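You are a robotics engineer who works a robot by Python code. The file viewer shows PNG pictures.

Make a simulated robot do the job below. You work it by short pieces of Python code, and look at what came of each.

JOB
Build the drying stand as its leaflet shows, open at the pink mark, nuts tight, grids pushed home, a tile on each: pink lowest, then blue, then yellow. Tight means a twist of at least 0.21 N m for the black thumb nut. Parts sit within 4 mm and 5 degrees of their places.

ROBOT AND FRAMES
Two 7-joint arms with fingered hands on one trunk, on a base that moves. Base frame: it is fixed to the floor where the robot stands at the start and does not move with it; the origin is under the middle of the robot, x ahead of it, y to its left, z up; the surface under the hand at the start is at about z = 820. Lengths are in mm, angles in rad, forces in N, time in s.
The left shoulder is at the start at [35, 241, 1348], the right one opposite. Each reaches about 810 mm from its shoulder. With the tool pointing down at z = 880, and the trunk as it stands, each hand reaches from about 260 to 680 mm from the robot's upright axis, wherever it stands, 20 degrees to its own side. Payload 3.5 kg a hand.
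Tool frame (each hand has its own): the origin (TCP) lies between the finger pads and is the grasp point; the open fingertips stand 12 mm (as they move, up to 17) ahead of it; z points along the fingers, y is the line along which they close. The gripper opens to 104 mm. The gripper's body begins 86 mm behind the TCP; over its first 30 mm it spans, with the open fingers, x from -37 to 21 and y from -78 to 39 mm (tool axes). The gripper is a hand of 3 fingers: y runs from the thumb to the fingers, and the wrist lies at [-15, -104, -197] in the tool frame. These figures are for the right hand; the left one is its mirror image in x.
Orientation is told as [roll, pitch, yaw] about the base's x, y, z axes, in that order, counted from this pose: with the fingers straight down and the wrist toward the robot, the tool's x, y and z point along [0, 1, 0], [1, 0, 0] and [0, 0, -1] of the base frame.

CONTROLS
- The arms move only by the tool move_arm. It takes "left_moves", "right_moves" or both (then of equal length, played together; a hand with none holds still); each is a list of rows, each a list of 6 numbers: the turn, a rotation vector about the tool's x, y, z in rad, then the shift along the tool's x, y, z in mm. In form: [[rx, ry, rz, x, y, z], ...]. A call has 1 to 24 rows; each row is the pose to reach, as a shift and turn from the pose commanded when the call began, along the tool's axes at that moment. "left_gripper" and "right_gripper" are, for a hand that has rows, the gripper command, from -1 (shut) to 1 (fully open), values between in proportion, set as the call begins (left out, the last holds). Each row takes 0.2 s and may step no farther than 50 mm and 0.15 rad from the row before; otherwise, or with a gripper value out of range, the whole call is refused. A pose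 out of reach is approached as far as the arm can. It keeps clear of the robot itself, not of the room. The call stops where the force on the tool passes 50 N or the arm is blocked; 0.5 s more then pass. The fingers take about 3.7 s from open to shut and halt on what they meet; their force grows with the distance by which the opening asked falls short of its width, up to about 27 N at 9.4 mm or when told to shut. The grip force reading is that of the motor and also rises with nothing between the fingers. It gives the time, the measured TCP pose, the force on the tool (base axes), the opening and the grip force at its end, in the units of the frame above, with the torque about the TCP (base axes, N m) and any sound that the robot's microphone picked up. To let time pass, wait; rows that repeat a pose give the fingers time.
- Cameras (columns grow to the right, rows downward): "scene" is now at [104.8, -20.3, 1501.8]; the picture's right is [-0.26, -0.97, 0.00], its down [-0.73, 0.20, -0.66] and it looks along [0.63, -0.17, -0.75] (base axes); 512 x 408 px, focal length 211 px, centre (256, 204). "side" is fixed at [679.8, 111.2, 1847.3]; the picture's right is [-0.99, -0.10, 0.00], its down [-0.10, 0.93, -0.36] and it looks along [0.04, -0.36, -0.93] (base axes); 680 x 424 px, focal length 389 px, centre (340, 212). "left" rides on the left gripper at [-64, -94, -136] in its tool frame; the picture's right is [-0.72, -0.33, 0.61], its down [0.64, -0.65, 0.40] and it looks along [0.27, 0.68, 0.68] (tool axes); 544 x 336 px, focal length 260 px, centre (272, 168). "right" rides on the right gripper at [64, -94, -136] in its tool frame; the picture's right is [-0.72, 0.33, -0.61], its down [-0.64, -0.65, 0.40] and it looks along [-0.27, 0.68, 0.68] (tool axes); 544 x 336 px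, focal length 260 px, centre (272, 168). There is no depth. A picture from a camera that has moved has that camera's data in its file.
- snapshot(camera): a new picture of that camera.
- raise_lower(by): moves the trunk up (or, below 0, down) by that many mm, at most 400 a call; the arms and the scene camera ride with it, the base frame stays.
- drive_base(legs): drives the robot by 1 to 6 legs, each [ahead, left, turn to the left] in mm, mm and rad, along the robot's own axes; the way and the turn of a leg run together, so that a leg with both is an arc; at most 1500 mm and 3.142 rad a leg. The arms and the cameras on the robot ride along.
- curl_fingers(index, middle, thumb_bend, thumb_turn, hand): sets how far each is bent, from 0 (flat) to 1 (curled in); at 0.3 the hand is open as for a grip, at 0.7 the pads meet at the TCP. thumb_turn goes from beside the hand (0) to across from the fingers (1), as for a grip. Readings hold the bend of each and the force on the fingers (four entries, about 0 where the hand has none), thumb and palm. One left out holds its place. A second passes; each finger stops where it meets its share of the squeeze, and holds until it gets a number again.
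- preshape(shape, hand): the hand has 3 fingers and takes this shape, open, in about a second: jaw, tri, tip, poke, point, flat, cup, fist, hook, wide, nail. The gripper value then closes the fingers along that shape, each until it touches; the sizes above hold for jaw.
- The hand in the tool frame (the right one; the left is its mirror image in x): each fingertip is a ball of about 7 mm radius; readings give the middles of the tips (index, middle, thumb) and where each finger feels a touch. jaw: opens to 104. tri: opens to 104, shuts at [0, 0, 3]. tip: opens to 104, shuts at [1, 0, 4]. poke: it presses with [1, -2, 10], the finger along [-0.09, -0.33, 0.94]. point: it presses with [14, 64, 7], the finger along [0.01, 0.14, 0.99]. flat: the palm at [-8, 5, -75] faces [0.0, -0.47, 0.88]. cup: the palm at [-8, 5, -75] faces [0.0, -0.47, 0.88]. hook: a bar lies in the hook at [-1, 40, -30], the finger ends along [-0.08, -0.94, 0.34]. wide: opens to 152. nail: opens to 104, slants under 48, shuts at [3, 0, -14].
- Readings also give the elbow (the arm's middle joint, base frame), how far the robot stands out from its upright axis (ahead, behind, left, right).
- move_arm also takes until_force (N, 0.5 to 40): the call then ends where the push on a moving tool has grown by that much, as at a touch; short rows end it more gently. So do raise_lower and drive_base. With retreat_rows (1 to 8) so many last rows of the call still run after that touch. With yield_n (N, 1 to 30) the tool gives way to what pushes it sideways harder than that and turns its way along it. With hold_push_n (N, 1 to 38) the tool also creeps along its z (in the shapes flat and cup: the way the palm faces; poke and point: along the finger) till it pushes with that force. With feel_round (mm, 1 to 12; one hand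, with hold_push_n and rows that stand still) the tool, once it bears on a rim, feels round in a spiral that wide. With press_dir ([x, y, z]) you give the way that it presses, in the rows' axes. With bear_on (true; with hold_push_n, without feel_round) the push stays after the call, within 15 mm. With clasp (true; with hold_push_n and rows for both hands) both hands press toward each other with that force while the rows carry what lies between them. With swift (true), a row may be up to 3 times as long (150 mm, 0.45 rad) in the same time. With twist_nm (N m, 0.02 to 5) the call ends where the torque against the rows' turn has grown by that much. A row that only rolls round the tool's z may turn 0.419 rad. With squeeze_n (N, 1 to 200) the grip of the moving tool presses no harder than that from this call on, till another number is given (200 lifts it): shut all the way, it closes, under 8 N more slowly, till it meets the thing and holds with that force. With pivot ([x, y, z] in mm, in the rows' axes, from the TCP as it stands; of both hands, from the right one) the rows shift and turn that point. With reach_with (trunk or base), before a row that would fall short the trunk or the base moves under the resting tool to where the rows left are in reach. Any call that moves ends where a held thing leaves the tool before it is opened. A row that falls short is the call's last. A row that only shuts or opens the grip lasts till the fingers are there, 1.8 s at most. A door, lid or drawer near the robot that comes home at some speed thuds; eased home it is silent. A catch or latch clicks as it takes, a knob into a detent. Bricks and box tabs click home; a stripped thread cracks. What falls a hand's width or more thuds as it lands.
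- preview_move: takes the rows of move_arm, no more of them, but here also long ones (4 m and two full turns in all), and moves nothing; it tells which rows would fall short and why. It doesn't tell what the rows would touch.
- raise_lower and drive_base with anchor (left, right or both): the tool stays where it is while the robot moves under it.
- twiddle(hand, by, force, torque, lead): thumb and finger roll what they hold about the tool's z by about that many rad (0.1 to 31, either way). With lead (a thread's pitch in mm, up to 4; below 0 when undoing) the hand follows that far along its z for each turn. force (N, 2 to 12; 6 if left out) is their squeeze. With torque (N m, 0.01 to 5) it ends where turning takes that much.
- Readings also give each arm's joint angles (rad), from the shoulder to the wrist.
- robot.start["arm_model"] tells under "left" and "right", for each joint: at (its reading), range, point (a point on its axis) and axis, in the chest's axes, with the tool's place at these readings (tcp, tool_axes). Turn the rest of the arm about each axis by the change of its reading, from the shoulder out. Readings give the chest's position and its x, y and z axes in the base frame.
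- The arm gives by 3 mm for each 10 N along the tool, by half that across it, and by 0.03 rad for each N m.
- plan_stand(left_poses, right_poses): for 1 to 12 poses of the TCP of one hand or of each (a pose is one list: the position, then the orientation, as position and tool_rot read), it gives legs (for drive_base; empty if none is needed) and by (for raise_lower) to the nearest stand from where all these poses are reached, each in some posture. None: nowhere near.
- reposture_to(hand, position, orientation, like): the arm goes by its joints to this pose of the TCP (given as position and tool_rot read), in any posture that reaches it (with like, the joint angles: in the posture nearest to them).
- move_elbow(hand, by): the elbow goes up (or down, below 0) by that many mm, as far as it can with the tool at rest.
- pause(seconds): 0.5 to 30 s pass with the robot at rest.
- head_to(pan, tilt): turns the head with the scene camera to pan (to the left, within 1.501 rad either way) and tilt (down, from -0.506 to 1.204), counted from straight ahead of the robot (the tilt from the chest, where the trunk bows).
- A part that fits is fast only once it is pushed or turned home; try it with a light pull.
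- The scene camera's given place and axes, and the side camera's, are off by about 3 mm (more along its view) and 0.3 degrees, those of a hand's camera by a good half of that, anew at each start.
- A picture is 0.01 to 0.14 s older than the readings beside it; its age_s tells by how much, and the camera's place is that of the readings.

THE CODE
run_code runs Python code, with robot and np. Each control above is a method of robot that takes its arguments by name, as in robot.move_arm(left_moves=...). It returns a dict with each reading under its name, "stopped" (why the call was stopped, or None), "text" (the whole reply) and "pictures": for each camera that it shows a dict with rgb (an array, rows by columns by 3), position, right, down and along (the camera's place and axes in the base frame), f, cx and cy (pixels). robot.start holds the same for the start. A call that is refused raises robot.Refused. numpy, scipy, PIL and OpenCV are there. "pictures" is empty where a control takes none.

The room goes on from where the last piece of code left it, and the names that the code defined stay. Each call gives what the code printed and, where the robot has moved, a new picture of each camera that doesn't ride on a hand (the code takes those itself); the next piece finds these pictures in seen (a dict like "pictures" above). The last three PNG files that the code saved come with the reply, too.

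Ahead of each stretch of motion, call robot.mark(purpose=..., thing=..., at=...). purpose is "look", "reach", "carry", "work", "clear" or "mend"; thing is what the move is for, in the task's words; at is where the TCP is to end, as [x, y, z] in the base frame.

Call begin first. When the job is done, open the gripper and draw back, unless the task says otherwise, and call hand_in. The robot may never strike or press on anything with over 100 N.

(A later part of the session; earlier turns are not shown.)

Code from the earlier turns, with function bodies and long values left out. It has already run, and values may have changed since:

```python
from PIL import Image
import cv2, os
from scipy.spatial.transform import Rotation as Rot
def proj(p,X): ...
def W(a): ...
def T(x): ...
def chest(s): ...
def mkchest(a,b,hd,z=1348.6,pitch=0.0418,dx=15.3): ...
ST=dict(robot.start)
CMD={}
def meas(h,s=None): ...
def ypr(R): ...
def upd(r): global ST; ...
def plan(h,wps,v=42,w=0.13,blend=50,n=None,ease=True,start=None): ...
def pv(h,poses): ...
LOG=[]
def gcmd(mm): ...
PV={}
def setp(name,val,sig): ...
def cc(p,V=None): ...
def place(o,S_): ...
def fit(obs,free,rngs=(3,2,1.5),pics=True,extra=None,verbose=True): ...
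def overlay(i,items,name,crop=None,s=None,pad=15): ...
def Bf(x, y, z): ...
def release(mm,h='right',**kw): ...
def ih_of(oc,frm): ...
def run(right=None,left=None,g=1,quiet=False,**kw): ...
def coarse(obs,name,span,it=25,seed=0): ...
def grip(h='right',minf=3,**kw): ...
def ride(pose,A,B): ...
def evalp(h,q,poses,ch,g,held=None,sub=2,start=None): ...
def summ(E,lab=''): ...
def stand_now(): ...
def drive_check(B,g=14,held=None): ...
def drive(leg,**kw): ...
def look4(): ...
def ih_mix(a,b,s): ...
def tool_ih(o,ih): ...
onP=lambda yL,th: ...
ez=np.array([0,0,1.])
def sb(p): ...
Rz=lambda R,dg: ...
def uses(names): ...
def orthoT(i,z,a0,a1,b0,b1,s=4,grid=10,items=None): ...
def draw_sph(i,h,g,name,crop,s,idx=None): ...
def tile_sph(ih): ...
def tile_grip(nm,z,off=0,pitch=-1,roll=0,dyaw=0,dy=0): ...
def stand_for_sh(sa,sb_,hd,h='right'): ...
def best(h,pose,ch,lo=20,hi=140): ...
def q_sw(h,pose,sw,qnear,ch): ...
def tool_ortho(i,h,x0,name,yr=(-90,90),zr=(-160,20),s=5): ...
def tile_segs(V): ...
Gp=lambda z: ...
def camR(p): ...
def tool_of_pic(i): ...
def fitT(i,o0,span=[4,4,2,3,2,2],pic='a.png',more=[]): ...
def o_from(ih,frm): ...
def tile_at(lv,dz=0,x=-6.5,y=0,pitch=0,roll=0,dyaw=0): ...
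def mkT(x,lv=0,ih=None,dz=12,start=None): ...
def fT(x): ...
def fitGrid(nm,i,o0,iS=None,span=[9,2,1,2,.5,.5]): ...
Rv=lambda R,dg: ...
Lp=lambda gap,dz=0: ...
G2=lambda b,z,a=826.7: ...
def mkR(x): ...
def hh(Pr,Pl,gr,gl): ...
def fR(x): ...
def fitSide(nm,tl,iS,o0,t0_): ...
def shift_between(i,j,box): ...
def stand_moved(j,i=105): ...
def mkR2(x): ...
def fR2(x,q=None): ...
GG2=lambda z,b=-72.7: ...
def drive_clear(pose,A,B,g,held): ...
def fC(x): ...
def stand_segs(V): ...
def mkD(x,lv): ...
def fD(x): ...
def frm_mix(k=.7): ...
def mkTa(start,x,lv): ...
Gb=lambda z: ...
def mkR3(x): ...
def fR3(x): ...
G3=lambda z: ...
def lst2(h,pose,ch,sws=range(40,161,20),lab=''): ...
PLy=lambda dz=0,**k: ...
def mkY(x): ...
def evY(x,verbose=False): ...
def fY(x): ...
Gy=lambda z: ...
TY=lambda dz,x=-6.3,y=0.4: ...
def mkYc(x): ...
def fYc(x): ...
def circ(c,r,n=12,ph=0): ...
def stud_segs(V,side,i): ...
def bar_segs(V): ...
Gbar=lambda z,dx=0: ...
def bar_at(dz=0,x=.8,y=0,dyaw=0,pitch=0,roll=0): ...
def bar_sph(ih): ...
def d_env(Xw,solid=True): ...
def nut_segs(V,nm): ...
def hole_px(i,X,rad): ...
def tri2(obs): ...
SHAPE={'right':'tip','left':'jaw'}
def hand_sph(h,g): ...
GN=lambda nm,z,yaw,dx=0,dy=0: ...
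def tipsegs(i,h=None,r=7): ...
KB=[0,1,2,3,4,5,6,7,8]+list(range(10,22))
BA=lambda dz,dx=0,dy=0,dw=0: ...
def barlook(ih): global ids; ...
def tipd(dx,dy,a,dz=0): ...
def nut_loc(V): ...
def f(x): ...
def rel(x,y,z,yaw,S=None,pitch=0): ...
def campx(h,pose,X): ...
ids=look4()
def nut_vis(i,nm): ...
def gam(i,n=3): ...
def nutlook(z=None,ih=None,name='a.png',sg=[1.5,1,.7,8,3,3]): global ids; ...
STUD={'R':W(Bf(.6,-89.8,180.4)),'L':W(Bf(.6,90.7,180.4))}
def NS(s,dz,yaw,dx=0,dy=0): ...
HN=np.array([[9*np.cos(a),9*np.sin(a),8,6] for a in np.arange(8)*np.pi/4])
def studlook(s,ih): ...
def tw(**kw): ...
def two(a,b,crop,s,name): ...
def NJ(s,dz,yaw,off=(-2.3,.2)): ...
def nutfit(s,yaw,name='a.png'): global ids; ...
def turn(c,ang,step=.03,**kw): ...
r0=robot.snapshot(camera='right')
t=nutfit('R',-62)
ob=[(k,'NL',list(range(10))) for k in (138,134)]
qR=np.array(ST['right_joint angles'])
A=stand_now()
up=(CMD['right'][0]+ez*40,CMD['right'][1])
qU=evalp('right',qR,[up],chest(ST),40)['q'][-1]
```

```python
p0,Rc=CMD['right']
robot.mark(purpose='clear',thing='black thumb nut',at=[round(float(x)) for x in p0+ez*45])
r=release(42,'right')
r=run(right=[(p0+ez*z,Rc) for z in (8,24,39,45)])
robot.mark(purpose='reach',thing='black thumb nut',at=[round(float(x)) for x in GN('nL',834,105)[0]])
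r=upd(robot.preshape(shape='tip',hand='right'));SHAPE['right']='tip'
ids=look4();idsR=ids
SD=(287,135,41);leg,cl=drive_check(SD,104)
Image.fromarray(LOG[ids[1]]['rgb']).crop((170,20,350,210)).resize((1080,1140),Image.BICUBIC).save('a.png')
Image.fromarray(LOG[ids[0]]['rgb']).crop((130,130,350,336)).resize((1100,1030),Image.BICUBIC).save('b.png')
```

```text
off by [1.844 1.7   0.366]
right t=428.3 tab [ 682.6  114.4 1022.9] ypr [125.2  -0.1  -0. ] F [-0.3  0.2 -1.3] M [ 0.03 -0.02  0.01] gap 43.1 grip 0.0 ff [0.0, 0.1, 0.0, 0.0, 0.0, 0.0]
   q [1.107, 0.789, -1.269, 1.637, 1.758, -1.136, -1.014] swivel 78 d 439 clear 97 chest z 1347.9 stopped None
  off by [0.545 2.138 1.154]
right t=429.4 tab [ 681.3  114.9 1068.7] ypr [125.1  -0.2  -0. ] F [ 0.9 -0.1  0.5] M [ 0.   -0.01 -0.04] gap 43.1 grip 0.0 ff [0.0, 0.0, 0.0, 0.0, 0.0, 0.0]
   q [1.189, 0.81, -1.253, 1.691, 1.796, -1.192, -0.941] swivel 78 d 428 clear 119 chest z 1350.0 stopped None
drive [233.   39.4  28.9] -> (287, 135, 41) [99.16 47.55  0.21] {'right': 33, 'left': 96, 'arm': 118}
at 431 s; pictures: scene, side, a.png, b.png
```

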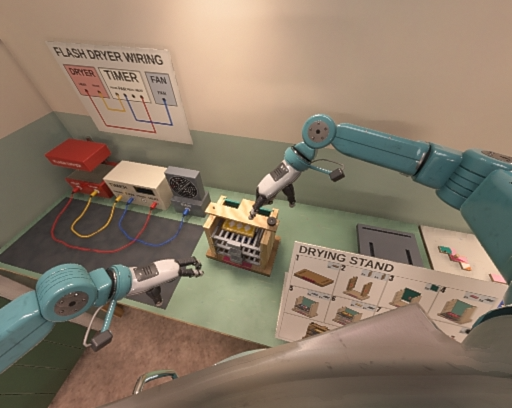

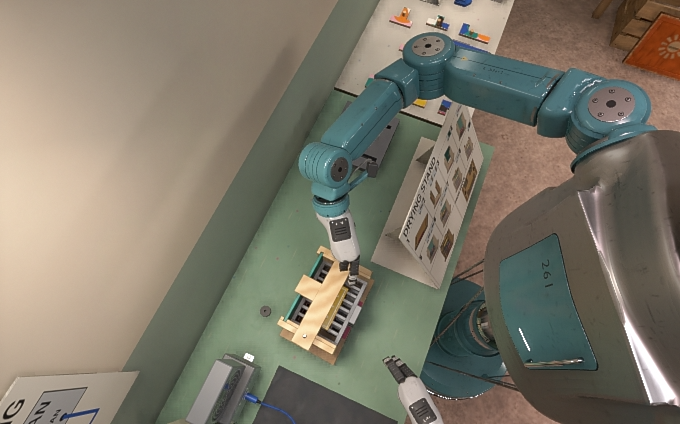

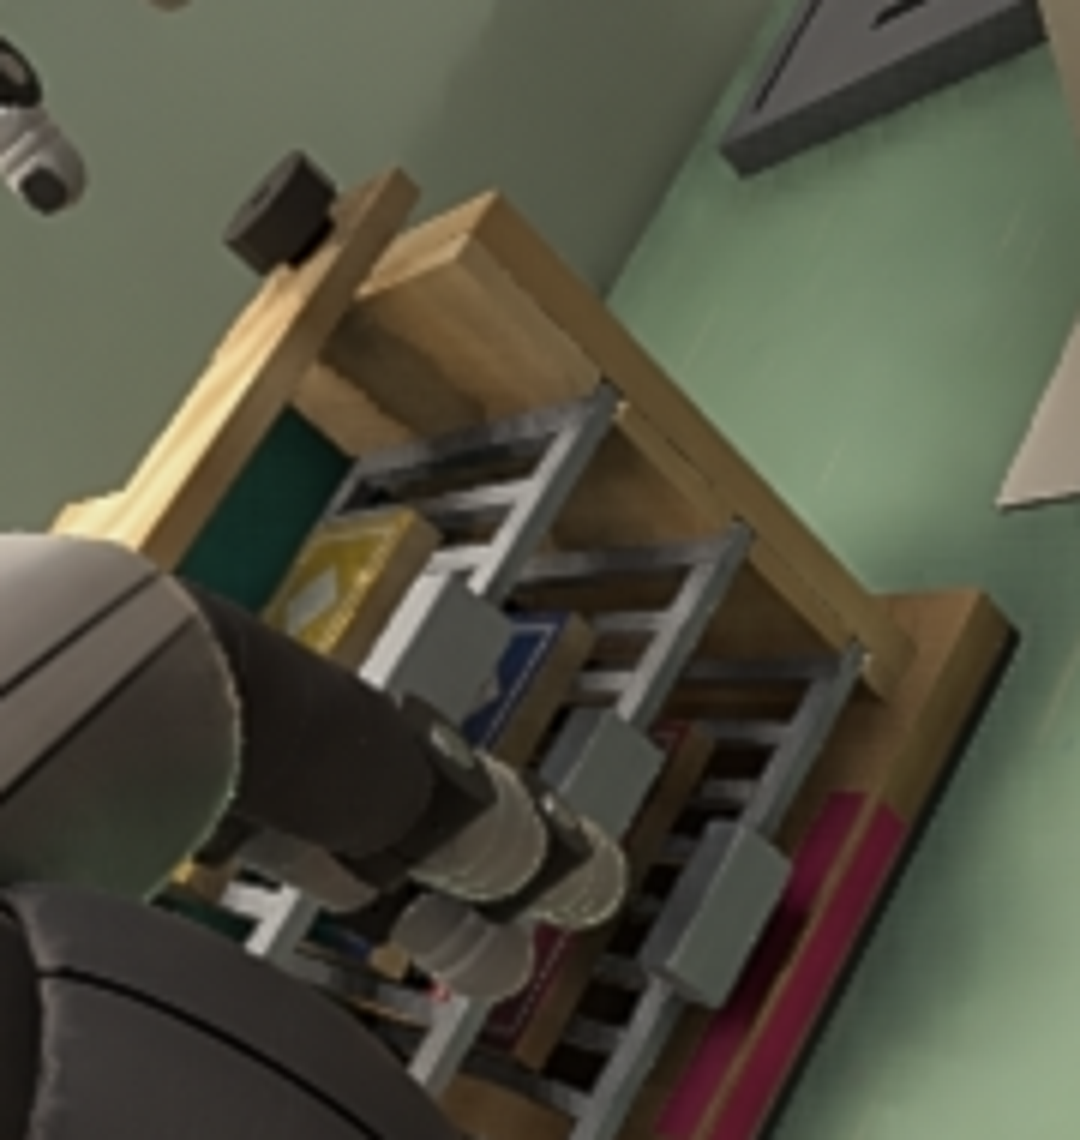

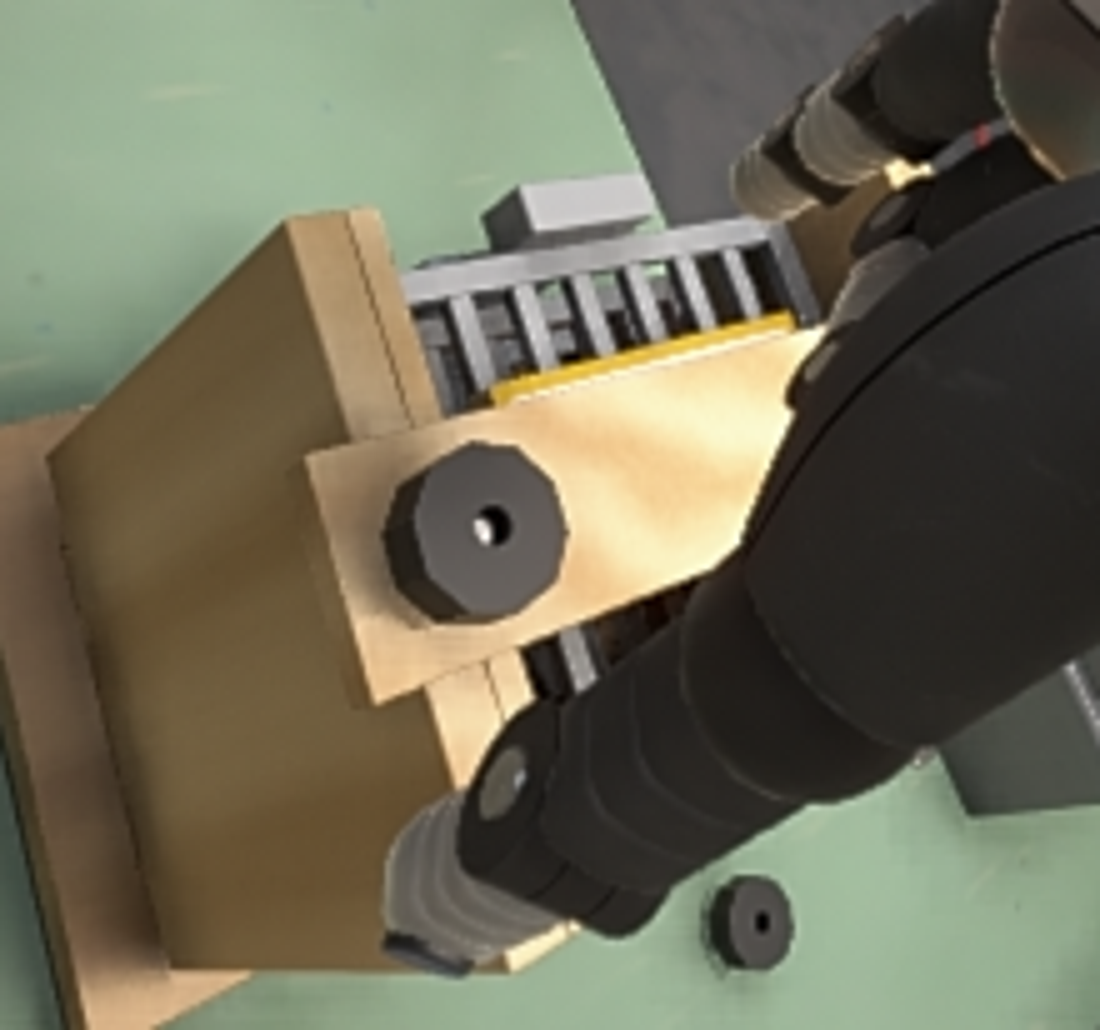

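```python
r=drive(leg)
ids=look4();idsD=ids
ch=chest(ST);qR=np.array(ST['right_joint angles'])
P=plan('right',[GN('nL',1066,106),GN('nL',900,105),GN('nL',868,105)],v=36,blend=40);E=evalp('right',qR,P,ch,70);summ(E);print(np.round(E['env']));pv('right',P)
S_=hand_sph('right',41)
for z in (900,868,850,834):
    G=GN('nL',z,105);d=d_env(G[0]+S_[:,:3]@G[1].T)-S_[:,3];o=np.argsort(d)[:3];print(z,[(np.round(S_[k]).tolist(),round(d[k])) for k in o])
Image.fromarray(LOG[ids[1]]['rgb']).crop((150,10,370,220)).resize((1100,1050),Image.BICUBIC).save('a.png')
overlay(ids[0],[('sLf',[0,1,2,3]),('bf',KB),stud_segs(PV,'L',ids[0])[:14]],'b.png',crop=(80,110,350,336))
```

```text
stand [285.3 135.3  41.3] None
right t=434.1 tab [ 705.8  304.2 1068.6] ypr [137.6  -0.2   0. ] F [ 0.2  0.7 -0.2] M [-0.03  0.02 -0.04] gap 90.4 grip 0.1 ff [0.0, 0.0, 0.1, 0.0, 0.1, 0.0]
   q [1.189, 0.81, -1.253, 1.693, 1.796, -1.192, -0.941] swivel 78 d 428 clear 166 chest z 1349.6 stopped None
 n=11 sw 78..82 dmax 530 leaf 94 env 24 margin 0.83 q6max -0.77 sing2 0.61 maxdq 0.12 [ 0.86  0.71 -1.22  1.05  1.82 -0.77 -1.17]
[33. 33. 33. 35. 35. 34. 34. 40. 36. 29. 28. 27. 28. 28. 28. 28. 28. 28. 26. 24. 24. 24.]
11 rows: every row is in reach
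900 [([66.0, -100.0, -143.0, 18.0], 28), ([-15.0, -104.0, -197.0, 50.0], 29), ([12.0, 36.0, -60.0, 11.0], 39)]
868 [([66.0, -100.0, -143.0, 18.0], 24), ([-15.0, -104.0, -197.0, 50.0], 29), ([12.0, 36.0, -60.0, 11.0], 39)]
850 [([66.0, -100.0, -143.0, 18.0], 25), ([-15.0, -104.0, -197.0, 50.0], 29), ([12.0, 36.0, -60.0, 11.0], 39)]
834 [([-15.0, -104.0, -197.0, 50.0], 29), ([66.0, -100.0, -143.0, 18.0], 31), ([4.0, 38.0, -15.0, 8.0], 38)]
at 434 s; pictures: scene, side, a.png, b.png
```

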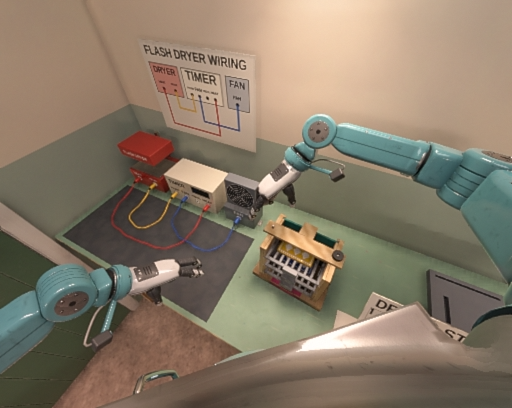

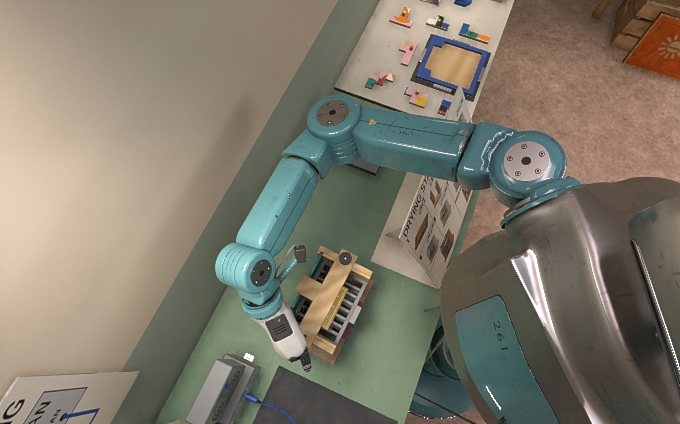

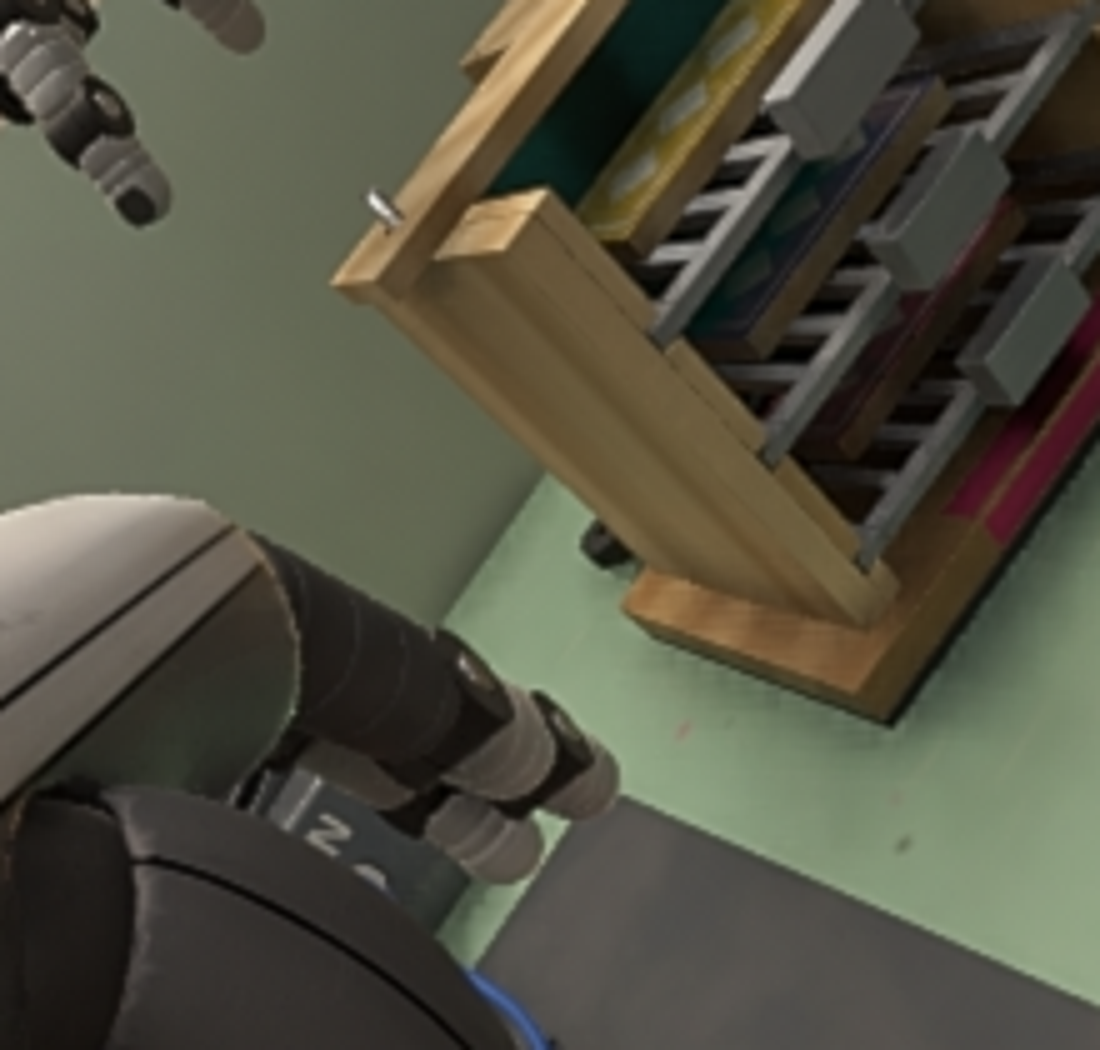

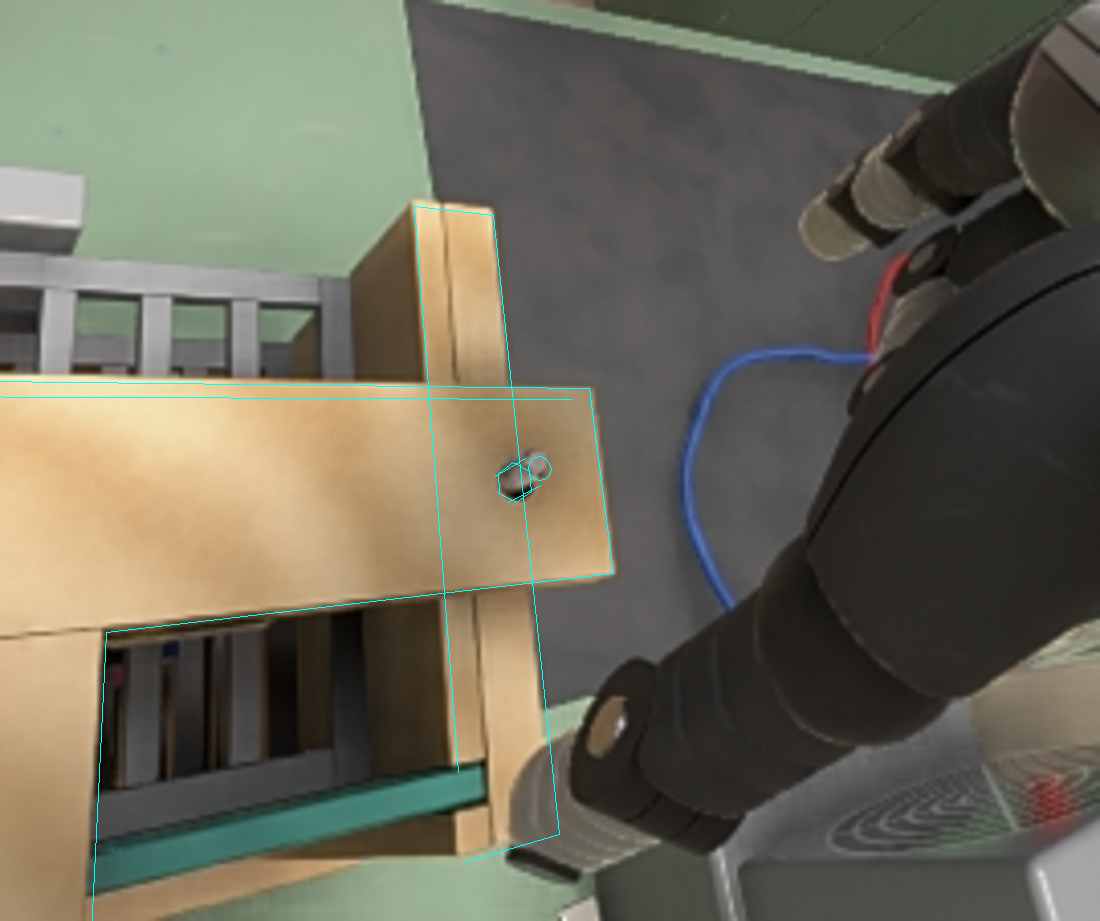

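```python
P=plan('right',[GN('nL',1066,106),GN('nL',900,105),GN('nL',850,105)],v=36,blend=40)+[GN('nL',842,105),GN('nL',838,105)]
r=run(right=P,right_gripper=gcmd(41),squeeze_n=8)
ids=look4();i=ids[0];gam(i)
setp('NL',[*PV['NL'][:2],835.7,PV['NL'][3],0,0],[3,3,.1,3,.1,.1]);coarse([(i,'NL',nut_vis(i,'NL'))],'NL',[3,3,.05,3,.05,.05],it=10);fit([(i,'NL',nut_vis(i,'NL'))],['NL'],rngs=(2.5,1.5,1),pics=False)
t=ih_of(PV['NL'],tool_of_pic(i))[0];print(t,T(tool_of_pic(i)[0]),T(CMD['right'][0]),r['right_fingertips'])
overlay(i,[('NL',nut_vis(i,'NL')),tipsegs(i)],'a.png',crop=(210,155,330,275))
```

```text
right t=439.4 tab [831.9 272.3 836.9] ypr [105.1  -0.5   0.1] F [-0.1  0.2 -0.1] M [-0.01  0.01  0.02] gap 39.3 grip 0.1 ff [0.1, 0.0, 0.0, 0.0, 0.0, 0.0]
   q [0.808, 0.609, -1.143, 0.881, 1.824, -0.796, -1.307] swivel 78 d 549 clear 73 chest z 1349.5 stopped None
coarse [ 0.5 -1.1 -0.  -2.3  0.  -0. ]
NL [830.81, 271.3, 835.71, -2.36, 0.0, -0.0] +-[0.07, 0.1, 0.1, 1.26, 0.1, 0.1]
rms [(398, 'NL', 0.1)]
[0.994 0.388 0.881] [831.876 271.175 836.583] [831.214 272.394 837.537] [[0.0, 25.9, 3.6], [-9.6, -4.7, -47.6], [0.0, -28.7, 3.2]]
at 439 s; pictures: scene, side, a.png
```

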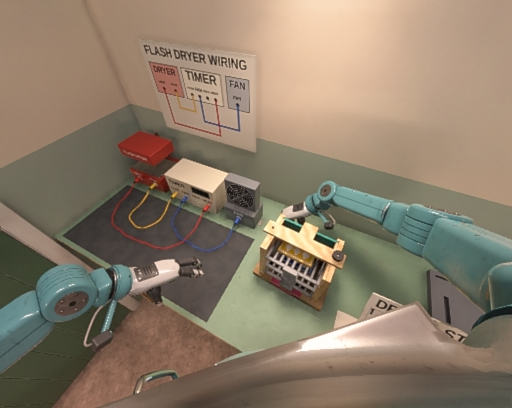

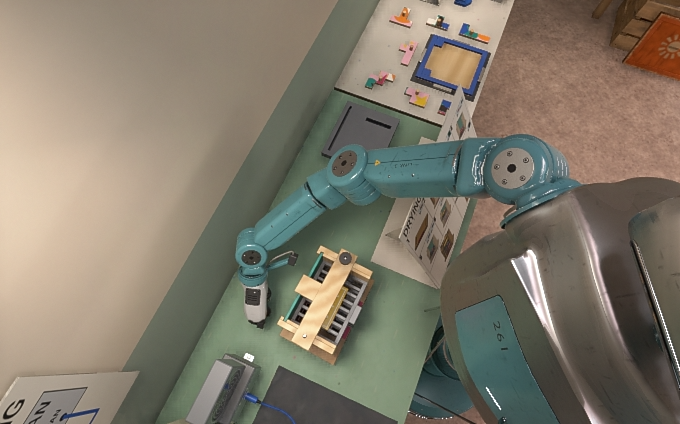

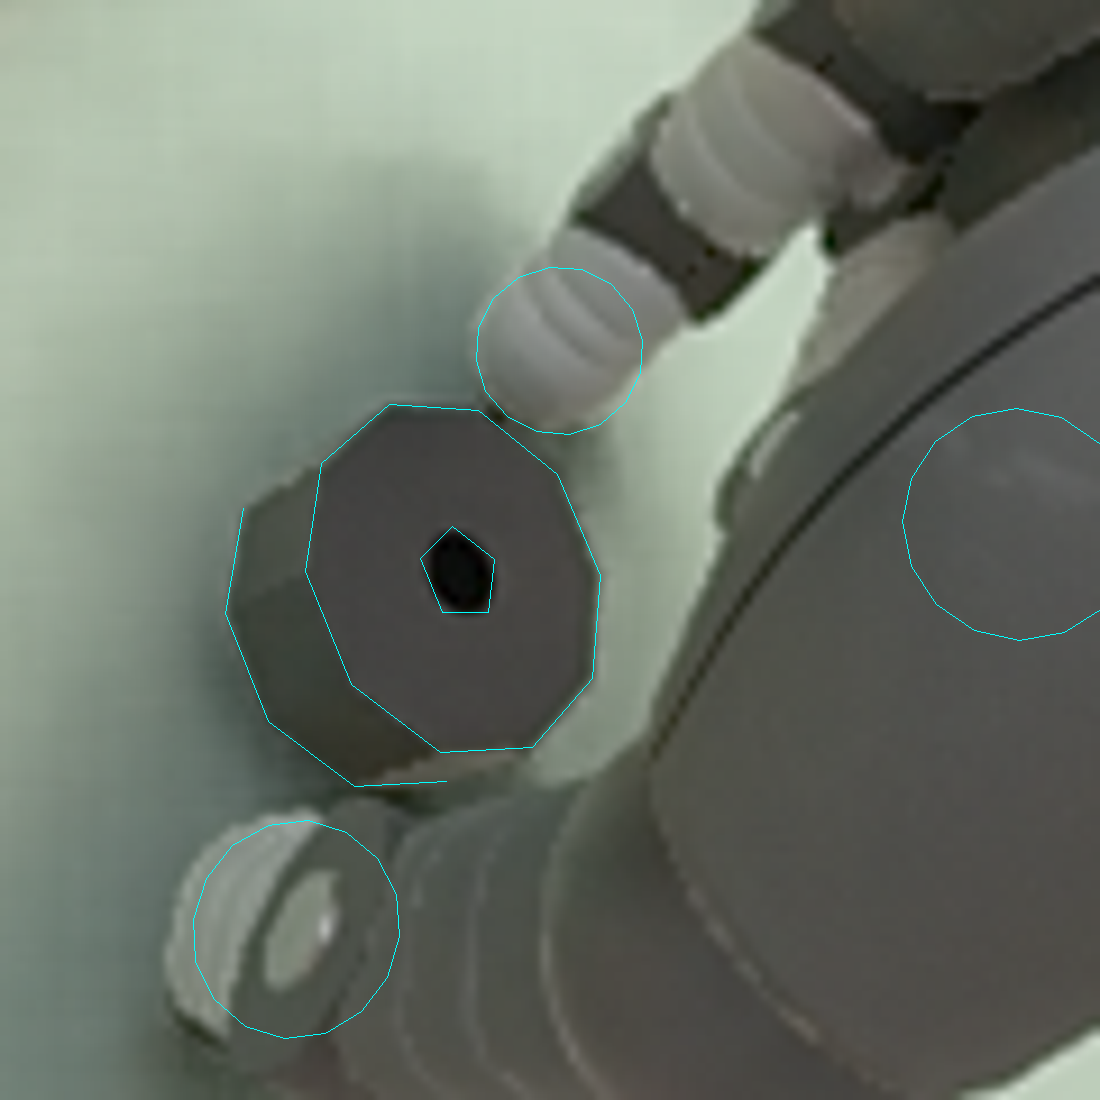

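```python
p0,Rc=CMD['right']
r=run(right=[(p0+Rc@[.6,.5,1.6],Rc),(p0+Rc@[.9,.7,2.6],Rc)],right_gripper=gcmd(34),g=0)
r=grip('right',minf=3,squeeze_n=8)
ihM=nutlook(ih=(np.array([.4,-.3,-1.5]),ih_of(PV['NL'],tool_of_pic(i))[1]))
NB=ihM[0]+ihM[1]@[0,0,-15.7];print(NB);STUD['L']=W(Bf(.3,90.2,180.4))
ch=chest(ST);qR=np.array(ST['right_joint angles']);p0,Rc=CMD['right']
for yw in (135,145,155):
    P=[(p0+ez*6,Rc)]+plan('right',[(p0+ez*228,Rc),NS('L',26,yw),NS('L',7,yw)],v=34,blend=30,start=(p0+ez*6,Rc))
    E=evalp('right',qR,P,ch,25,HN);summ(E,yw);print('   ',np.round(E['env']))
E2=evalp('right',E['q'][-1],[NS('L',-12,y) for y in (155,165,175,165,155,145,135,125,115)],ch,30,start=P[-1]);summ(E2);print(np.round(E2['q'][1::2],2))
```

```text
right t=440.3 tab [829.6 273.5 835.1] ypr [105.2  -0.5  -0. ] F [ 1.1 -0.4  0. ] M [0.01 0.03 0.  ] gap 35.0 grip 0.0 ff [0.1, 0.1, 0.0, 0.0, 0.0, 0.0]
   q [0.822, 0.614, -1.185, 0.887, 1.855, -0.775, -1.309] swivel 80 d 549 clear 74 chest z 1349.5 stopped None
right t=441.7 tab [829.  273.2 834.6] ypr [105.3  -0.5   0. ] F [0.5 0.4 0.4] M [ 0.   -0.01 -0.03] gap 22.0 grip 3.9 ff [5.7, 0.0, 0.0, 0.0, 5.9, 0.0]
   q [0.82, 0.614, -1.185, 0.887, 1.855, -0.775, -1.309] swivel 80 d 549 clear 73 chest z 1349.5 stopped None
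   tips [[-0.2, 19.3, 4.5], [-9.0, -3.3, -52.7], [0.1, -19.2, 3.7]] touch [[-2.5, 13.7, 4.0], None, [-2.3, -13.4, 3.0]]
nut [832.2 273.2 837.1  -3.5   0.1  -0.6] in tool [-1.46 -0.75 -1.22] axis [ 0.3 -1. ]
[-1.377 -1.024 14.479]
135 n=13 sw 80..79 dmax 546 leaf 76 env 3 margin 0.74 q6max -0.78 sing2 0.61 maxdq 0.14 [ 1.13  0.85 -1.27  1.76  1.74 -1.11 -0.9 ]
    [29. 28. 25. 24. 24. 25. 29. 29. 29. 29. 29. 29. 29. 29. 31. 34. 41. 31. 24. 23. 23. 23. 19. 15. 10.  4.]
145 n=14 sw 80..78 dmax 546 leaf 76 env 3 margin 0.77 q6max -0.78 sing2 0.61 maxdq 0.14 [ 1.14  0.8  -1.27  1.68  1.81 -1.22 -1.09]
    [29. 28. 25. 24. 24. 25. 29. 29. 29. 29. 29. 29. 29. 29. 31. 34. 41. 34. 27. 23. 23. 23. 23. 23. 19. 16. 10.  4.]
155 n=16 sw 80..77 dmax 546 leaf 76 env 3 margin 0.66 q6max -0.78 sing2 0.61 maxdq 0.14 [ 1.16  0.74 -1.27  1.6   1.86 -1.33 -1.26]
    [29. 28. 25. 24. 24. 25. 29. 29. 29. 29. 29. 29. 29. 29. 29. 30. 34. 37. 37. 30. 26. 23. 23. 23. 23. 23. 23. 23. 19. 15. 10.  4.]
 n=9 sw 77..81 dmax 478 leaf 150 env -7 margin 0.48 q6max -0.90 sing2 0.64 maxdq 0.26 [ 1.07  0.93 -1.31  1.9   1.47 -0.9  -0.45]
[[ 1.15  0.67 -1.29  1.49  1.86 -1.42 -1.45]
 [ 1.15  0.67 -1.29  1.49  1.86 -1.42 -1.45]
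 [ 1.11  0.79 -1.28  1.65  1.79 -1.19 -1.12]
 [ 1.08  0.89 -1.29  1.82  1.62 -0.98 -0.7 ]]
at 442 s; pictures: scene, side, a.png
```

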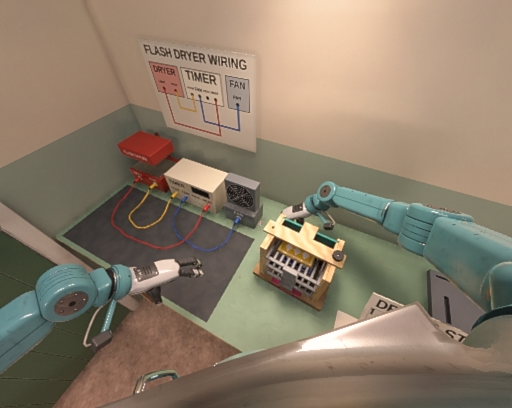

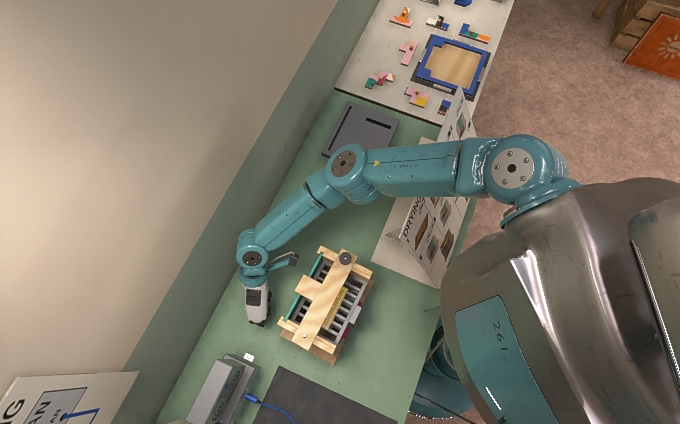

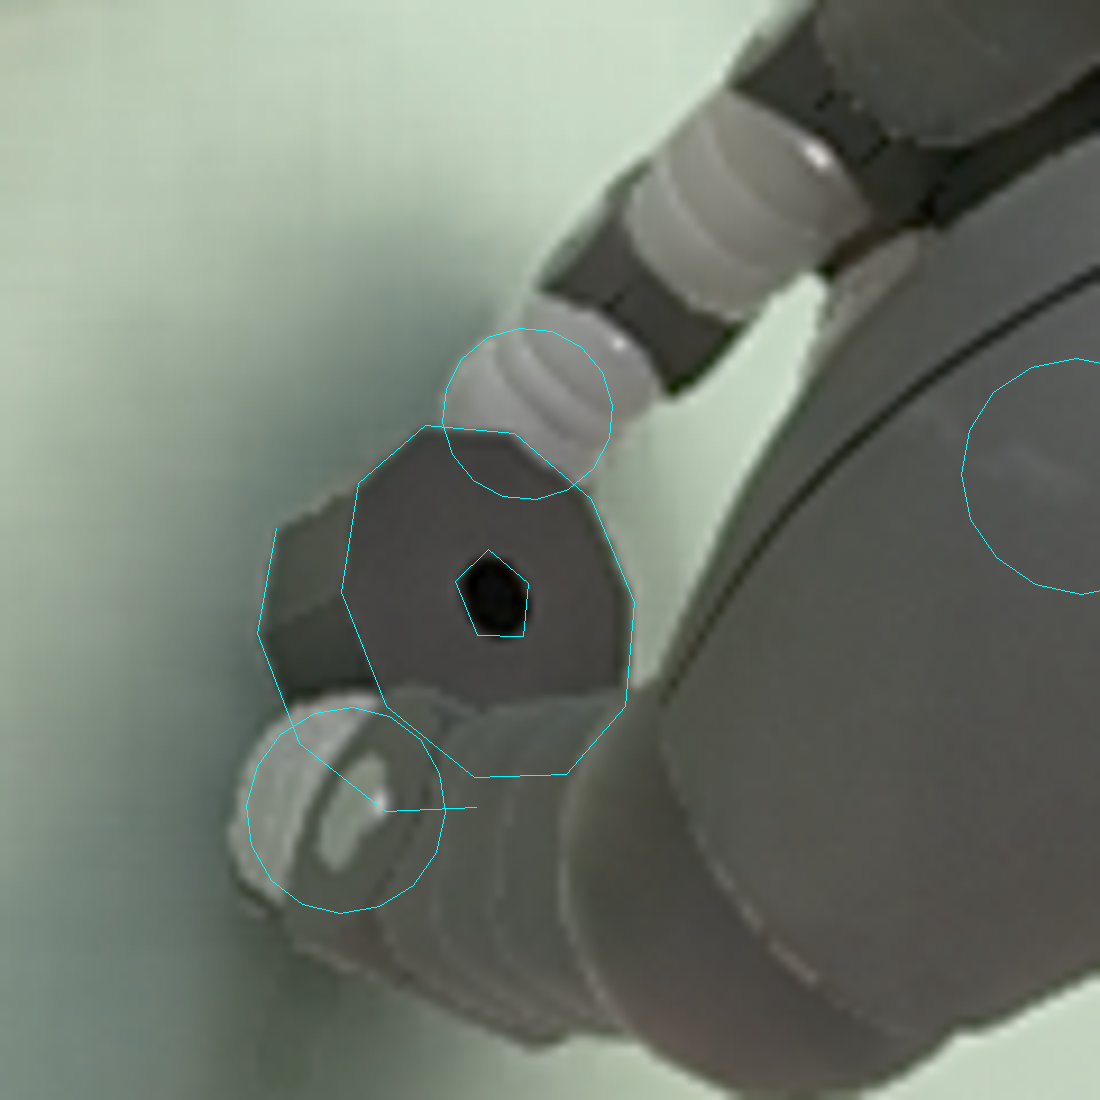

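```python
YL=150
P=[(p0+ez*4,Rc),(p0+ez*12,Rc)]+plan('right',[(p0+ez*228,Rc),NS('L',26,YL),NS('L',12,YL)],v=34,blend=30,start=(p0+ez*12,Rc))+[NS('L',8,YL),NS('L',6,YL)]
robot.mark(purpose='carry',thing='black thumb nut',at=[round(float(x)) for x in NS('L',-6,YL)[0]])
r=run(right=P);print(r['right_fingertips'],r.get('right_touch'))
def studlook(s,ih):
    ihn=nutlook(ih=ih,sg=[1,.7,.7,15,3,3]);i,j=ids[0],ids[1];sg=1 if s=='L' else -1
    setp('so',[0,0,0],[2,2,1]);m=np.zeros((336,544),np.uint8);q=cc(LOG[i])
    cv2.fillPoly(m,[proj(q,place(PV['bf'],[[-25,120*sg,0],[-25,0,0],[27,0,0],[27,120*sg,0]])).astype(np.int32)],1)
    cv2.fillPoly(m,[(np.array([(150,740),(620,700),(700,540),(850,250),(2500,0),(2500,1150),(1000,1190),(500,1090),(170,920)])/9.167+[210,155]).astype(np.int32)],1);LOG[i]['mask']=m
    fit([(i,'s%so'%s,[0,1,2,3])],['so'],rngs=(3,2,1.5,1),pics=False,verbose=False);LOG[i]['mask']=None
    stud=W(PV['s%sf'%s][:3]+PV['so'])+20*ez;nb=place(PV['NH'],[[0,0,-15.7]])[0];globals()['dSN']=stud-nb
    ql=cc(LOG[j]);print('so',PV['so'],'stud top - nut bottom (tab)',T(stud-nb),'left px x20',(proj(ql,stud)-proj(ql,nb))*20);gam(j)
    u=proj(ql,STUD[s]).astype(int);Image.fromarray(LOG[j]['rgb']).crop((u[0]-28,u[1]-26,u[0]+24,u[1]+22)).resize((1040,960),Image.BICUBIC).save('b.png')
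    overlay(i,[('NH',nut_vis(i,'NH')),('s%so'%s,[0,1,2,3]),stud_segs(PV,s,i)[:2]+W(PV['so']),np.array(circ(stud-12*ez,3))],'a.png',crop=(170,130,350,330))
    return ihn
ihM2=studlook('L',ihM);print('meas-cmd',T(meas('right')[0]-CMD['right'][0]),'pic-cmd',T(tool_of_pic(ids[0])[0]-CMD['right'][0]))
```

```text
right t=445.6 tab [ 693.1  290.5 1042.2] ypr [150.1  -0.6  -0. ] F [ 0.3 -0.2 -0.2] M [ 0.01 -0.01 -0.01] gap 22.7 grip 3.6 ff [3.3, 0.0, 0.1, 0.1, 3.3, 0.0]
   q [1.133, 0.773, -1.248, 1.642, 1.831, -1.283, -1.175] swivel 77 d 438 clear 155 chest z 1349.4 stopped None
[[-0.5, 20.1, 3.6], [-9.0, -3.2, -55.2], [0.1, -19.2, 3.7]] [[-1.7, 15.0, 4.0], None, [-1.3, -13.0, 3.1]]
nut [ 694.5  290.2 1042.6   41.6   -1.    -0.5] in tool [-1.28 -0.48 -1.01] axis [-0.8 -1.3]
so [-0.692 -1.169 -0.106] stud top - nut bottom (tab) [ 0.488  0.102 -5.35 ] left px x20 [56.351 63.032]
meas-cmd [-0.702 -0.312  0.04 ] pic-cmd [-0.427 -1.521 -0.624]
at 446 s; pictures: scene, side, b.png, a.png
```

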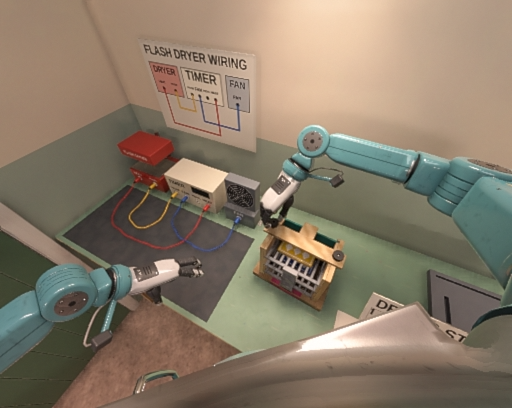

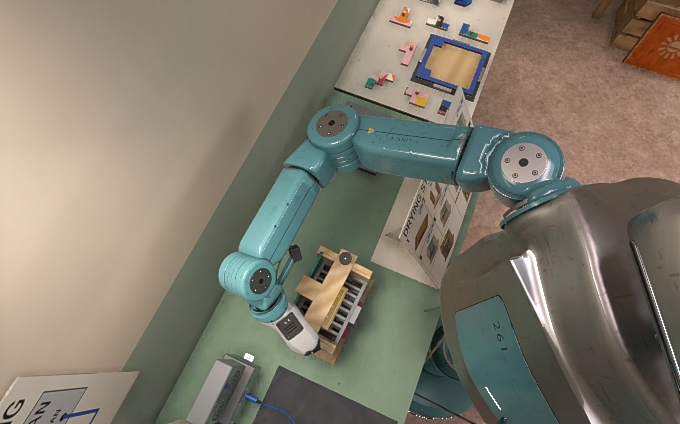

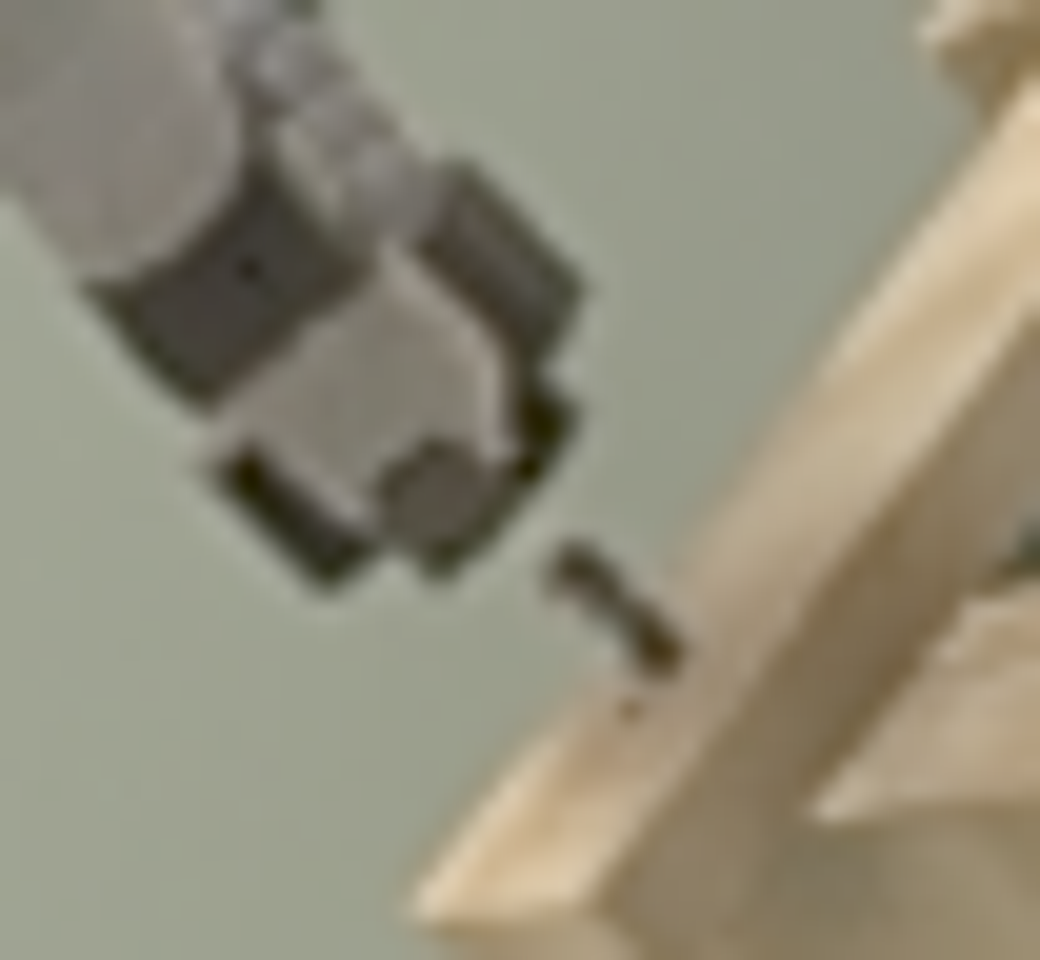

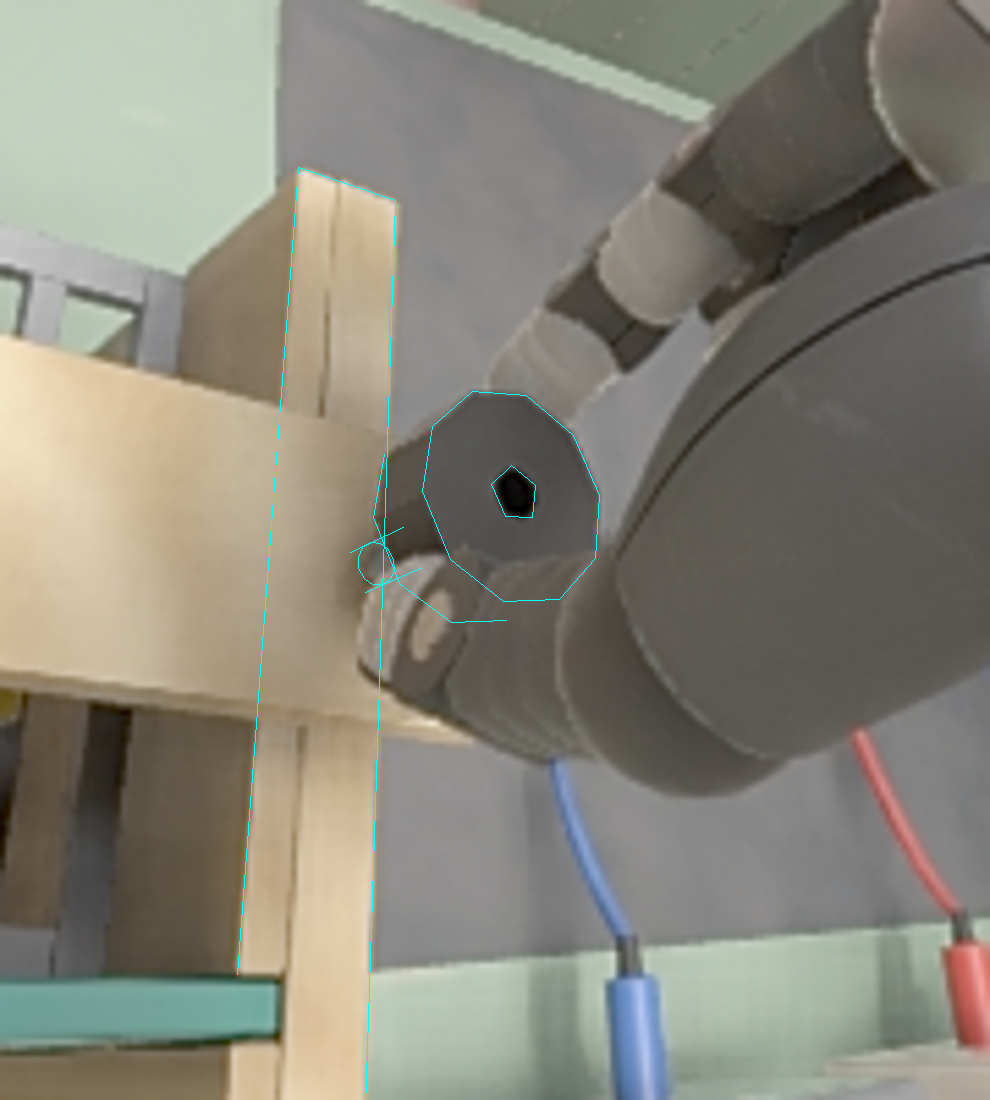

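```python
p0,Rc=CMD['right'];d=W([.3,.3,0])
r=run(right=[(p0+d*min(1,z/2)-ez*z,Rc) for z in (2,4,5.5,7,8.5,10,11,12,13)],until_force=2.0,g=0)
print(r['right_fingertips'],r.get('right_touch'))
ihM3=studlook('L',ihM2)
```

```text
extra {'stopped in row 5 (right hand)': "the force on the tool changed by as much as was asked; the commanded pose now lies on the row's line, as far along as the tool got"}
right t=447.1 tab [ 692.9  292.1 1037.6] ypr [150.   -0.4  -0.2] F [-0.1 -0.1  0.5] M [0.04 0.02 0.  ] gap 22.0 grip 4.1 ff [3.6, 0.1, 0.0, 0.1, 3.8, 0.0]
   q [1.126, 0.77, -1.25, 1.641, 1.82, -1.272, -1.176] swivel 77 d 438 clear 154 chest z 1349.4 stopped stopped in row 5 (right hand): the force on the tool changed by as much as was asked; the commanded pose now lies on the row's line, as far along as the tool got
[[-0.2, 19.0, 3.8], [-9.2, -3.2, -56.1], [0.1, -19.2, 3.7]] [[-0.9, 15.2, 3.5], None, [-1.9, -13.1, 3.5]]
nut [ 694.1  291.8 1040.1   40.4   -2.4   -0.8] in tool [-1.2  -0.56 -1.07] axis [-1.8 -2. ]
so [-0.773 -0.363  1.386] stud top - nut bottom (tab) [ 0.454 -0.909 -1.423] left px x20 [21.125  6.811]
at 447 s; pictures: scene, side, b.png, a.png
```

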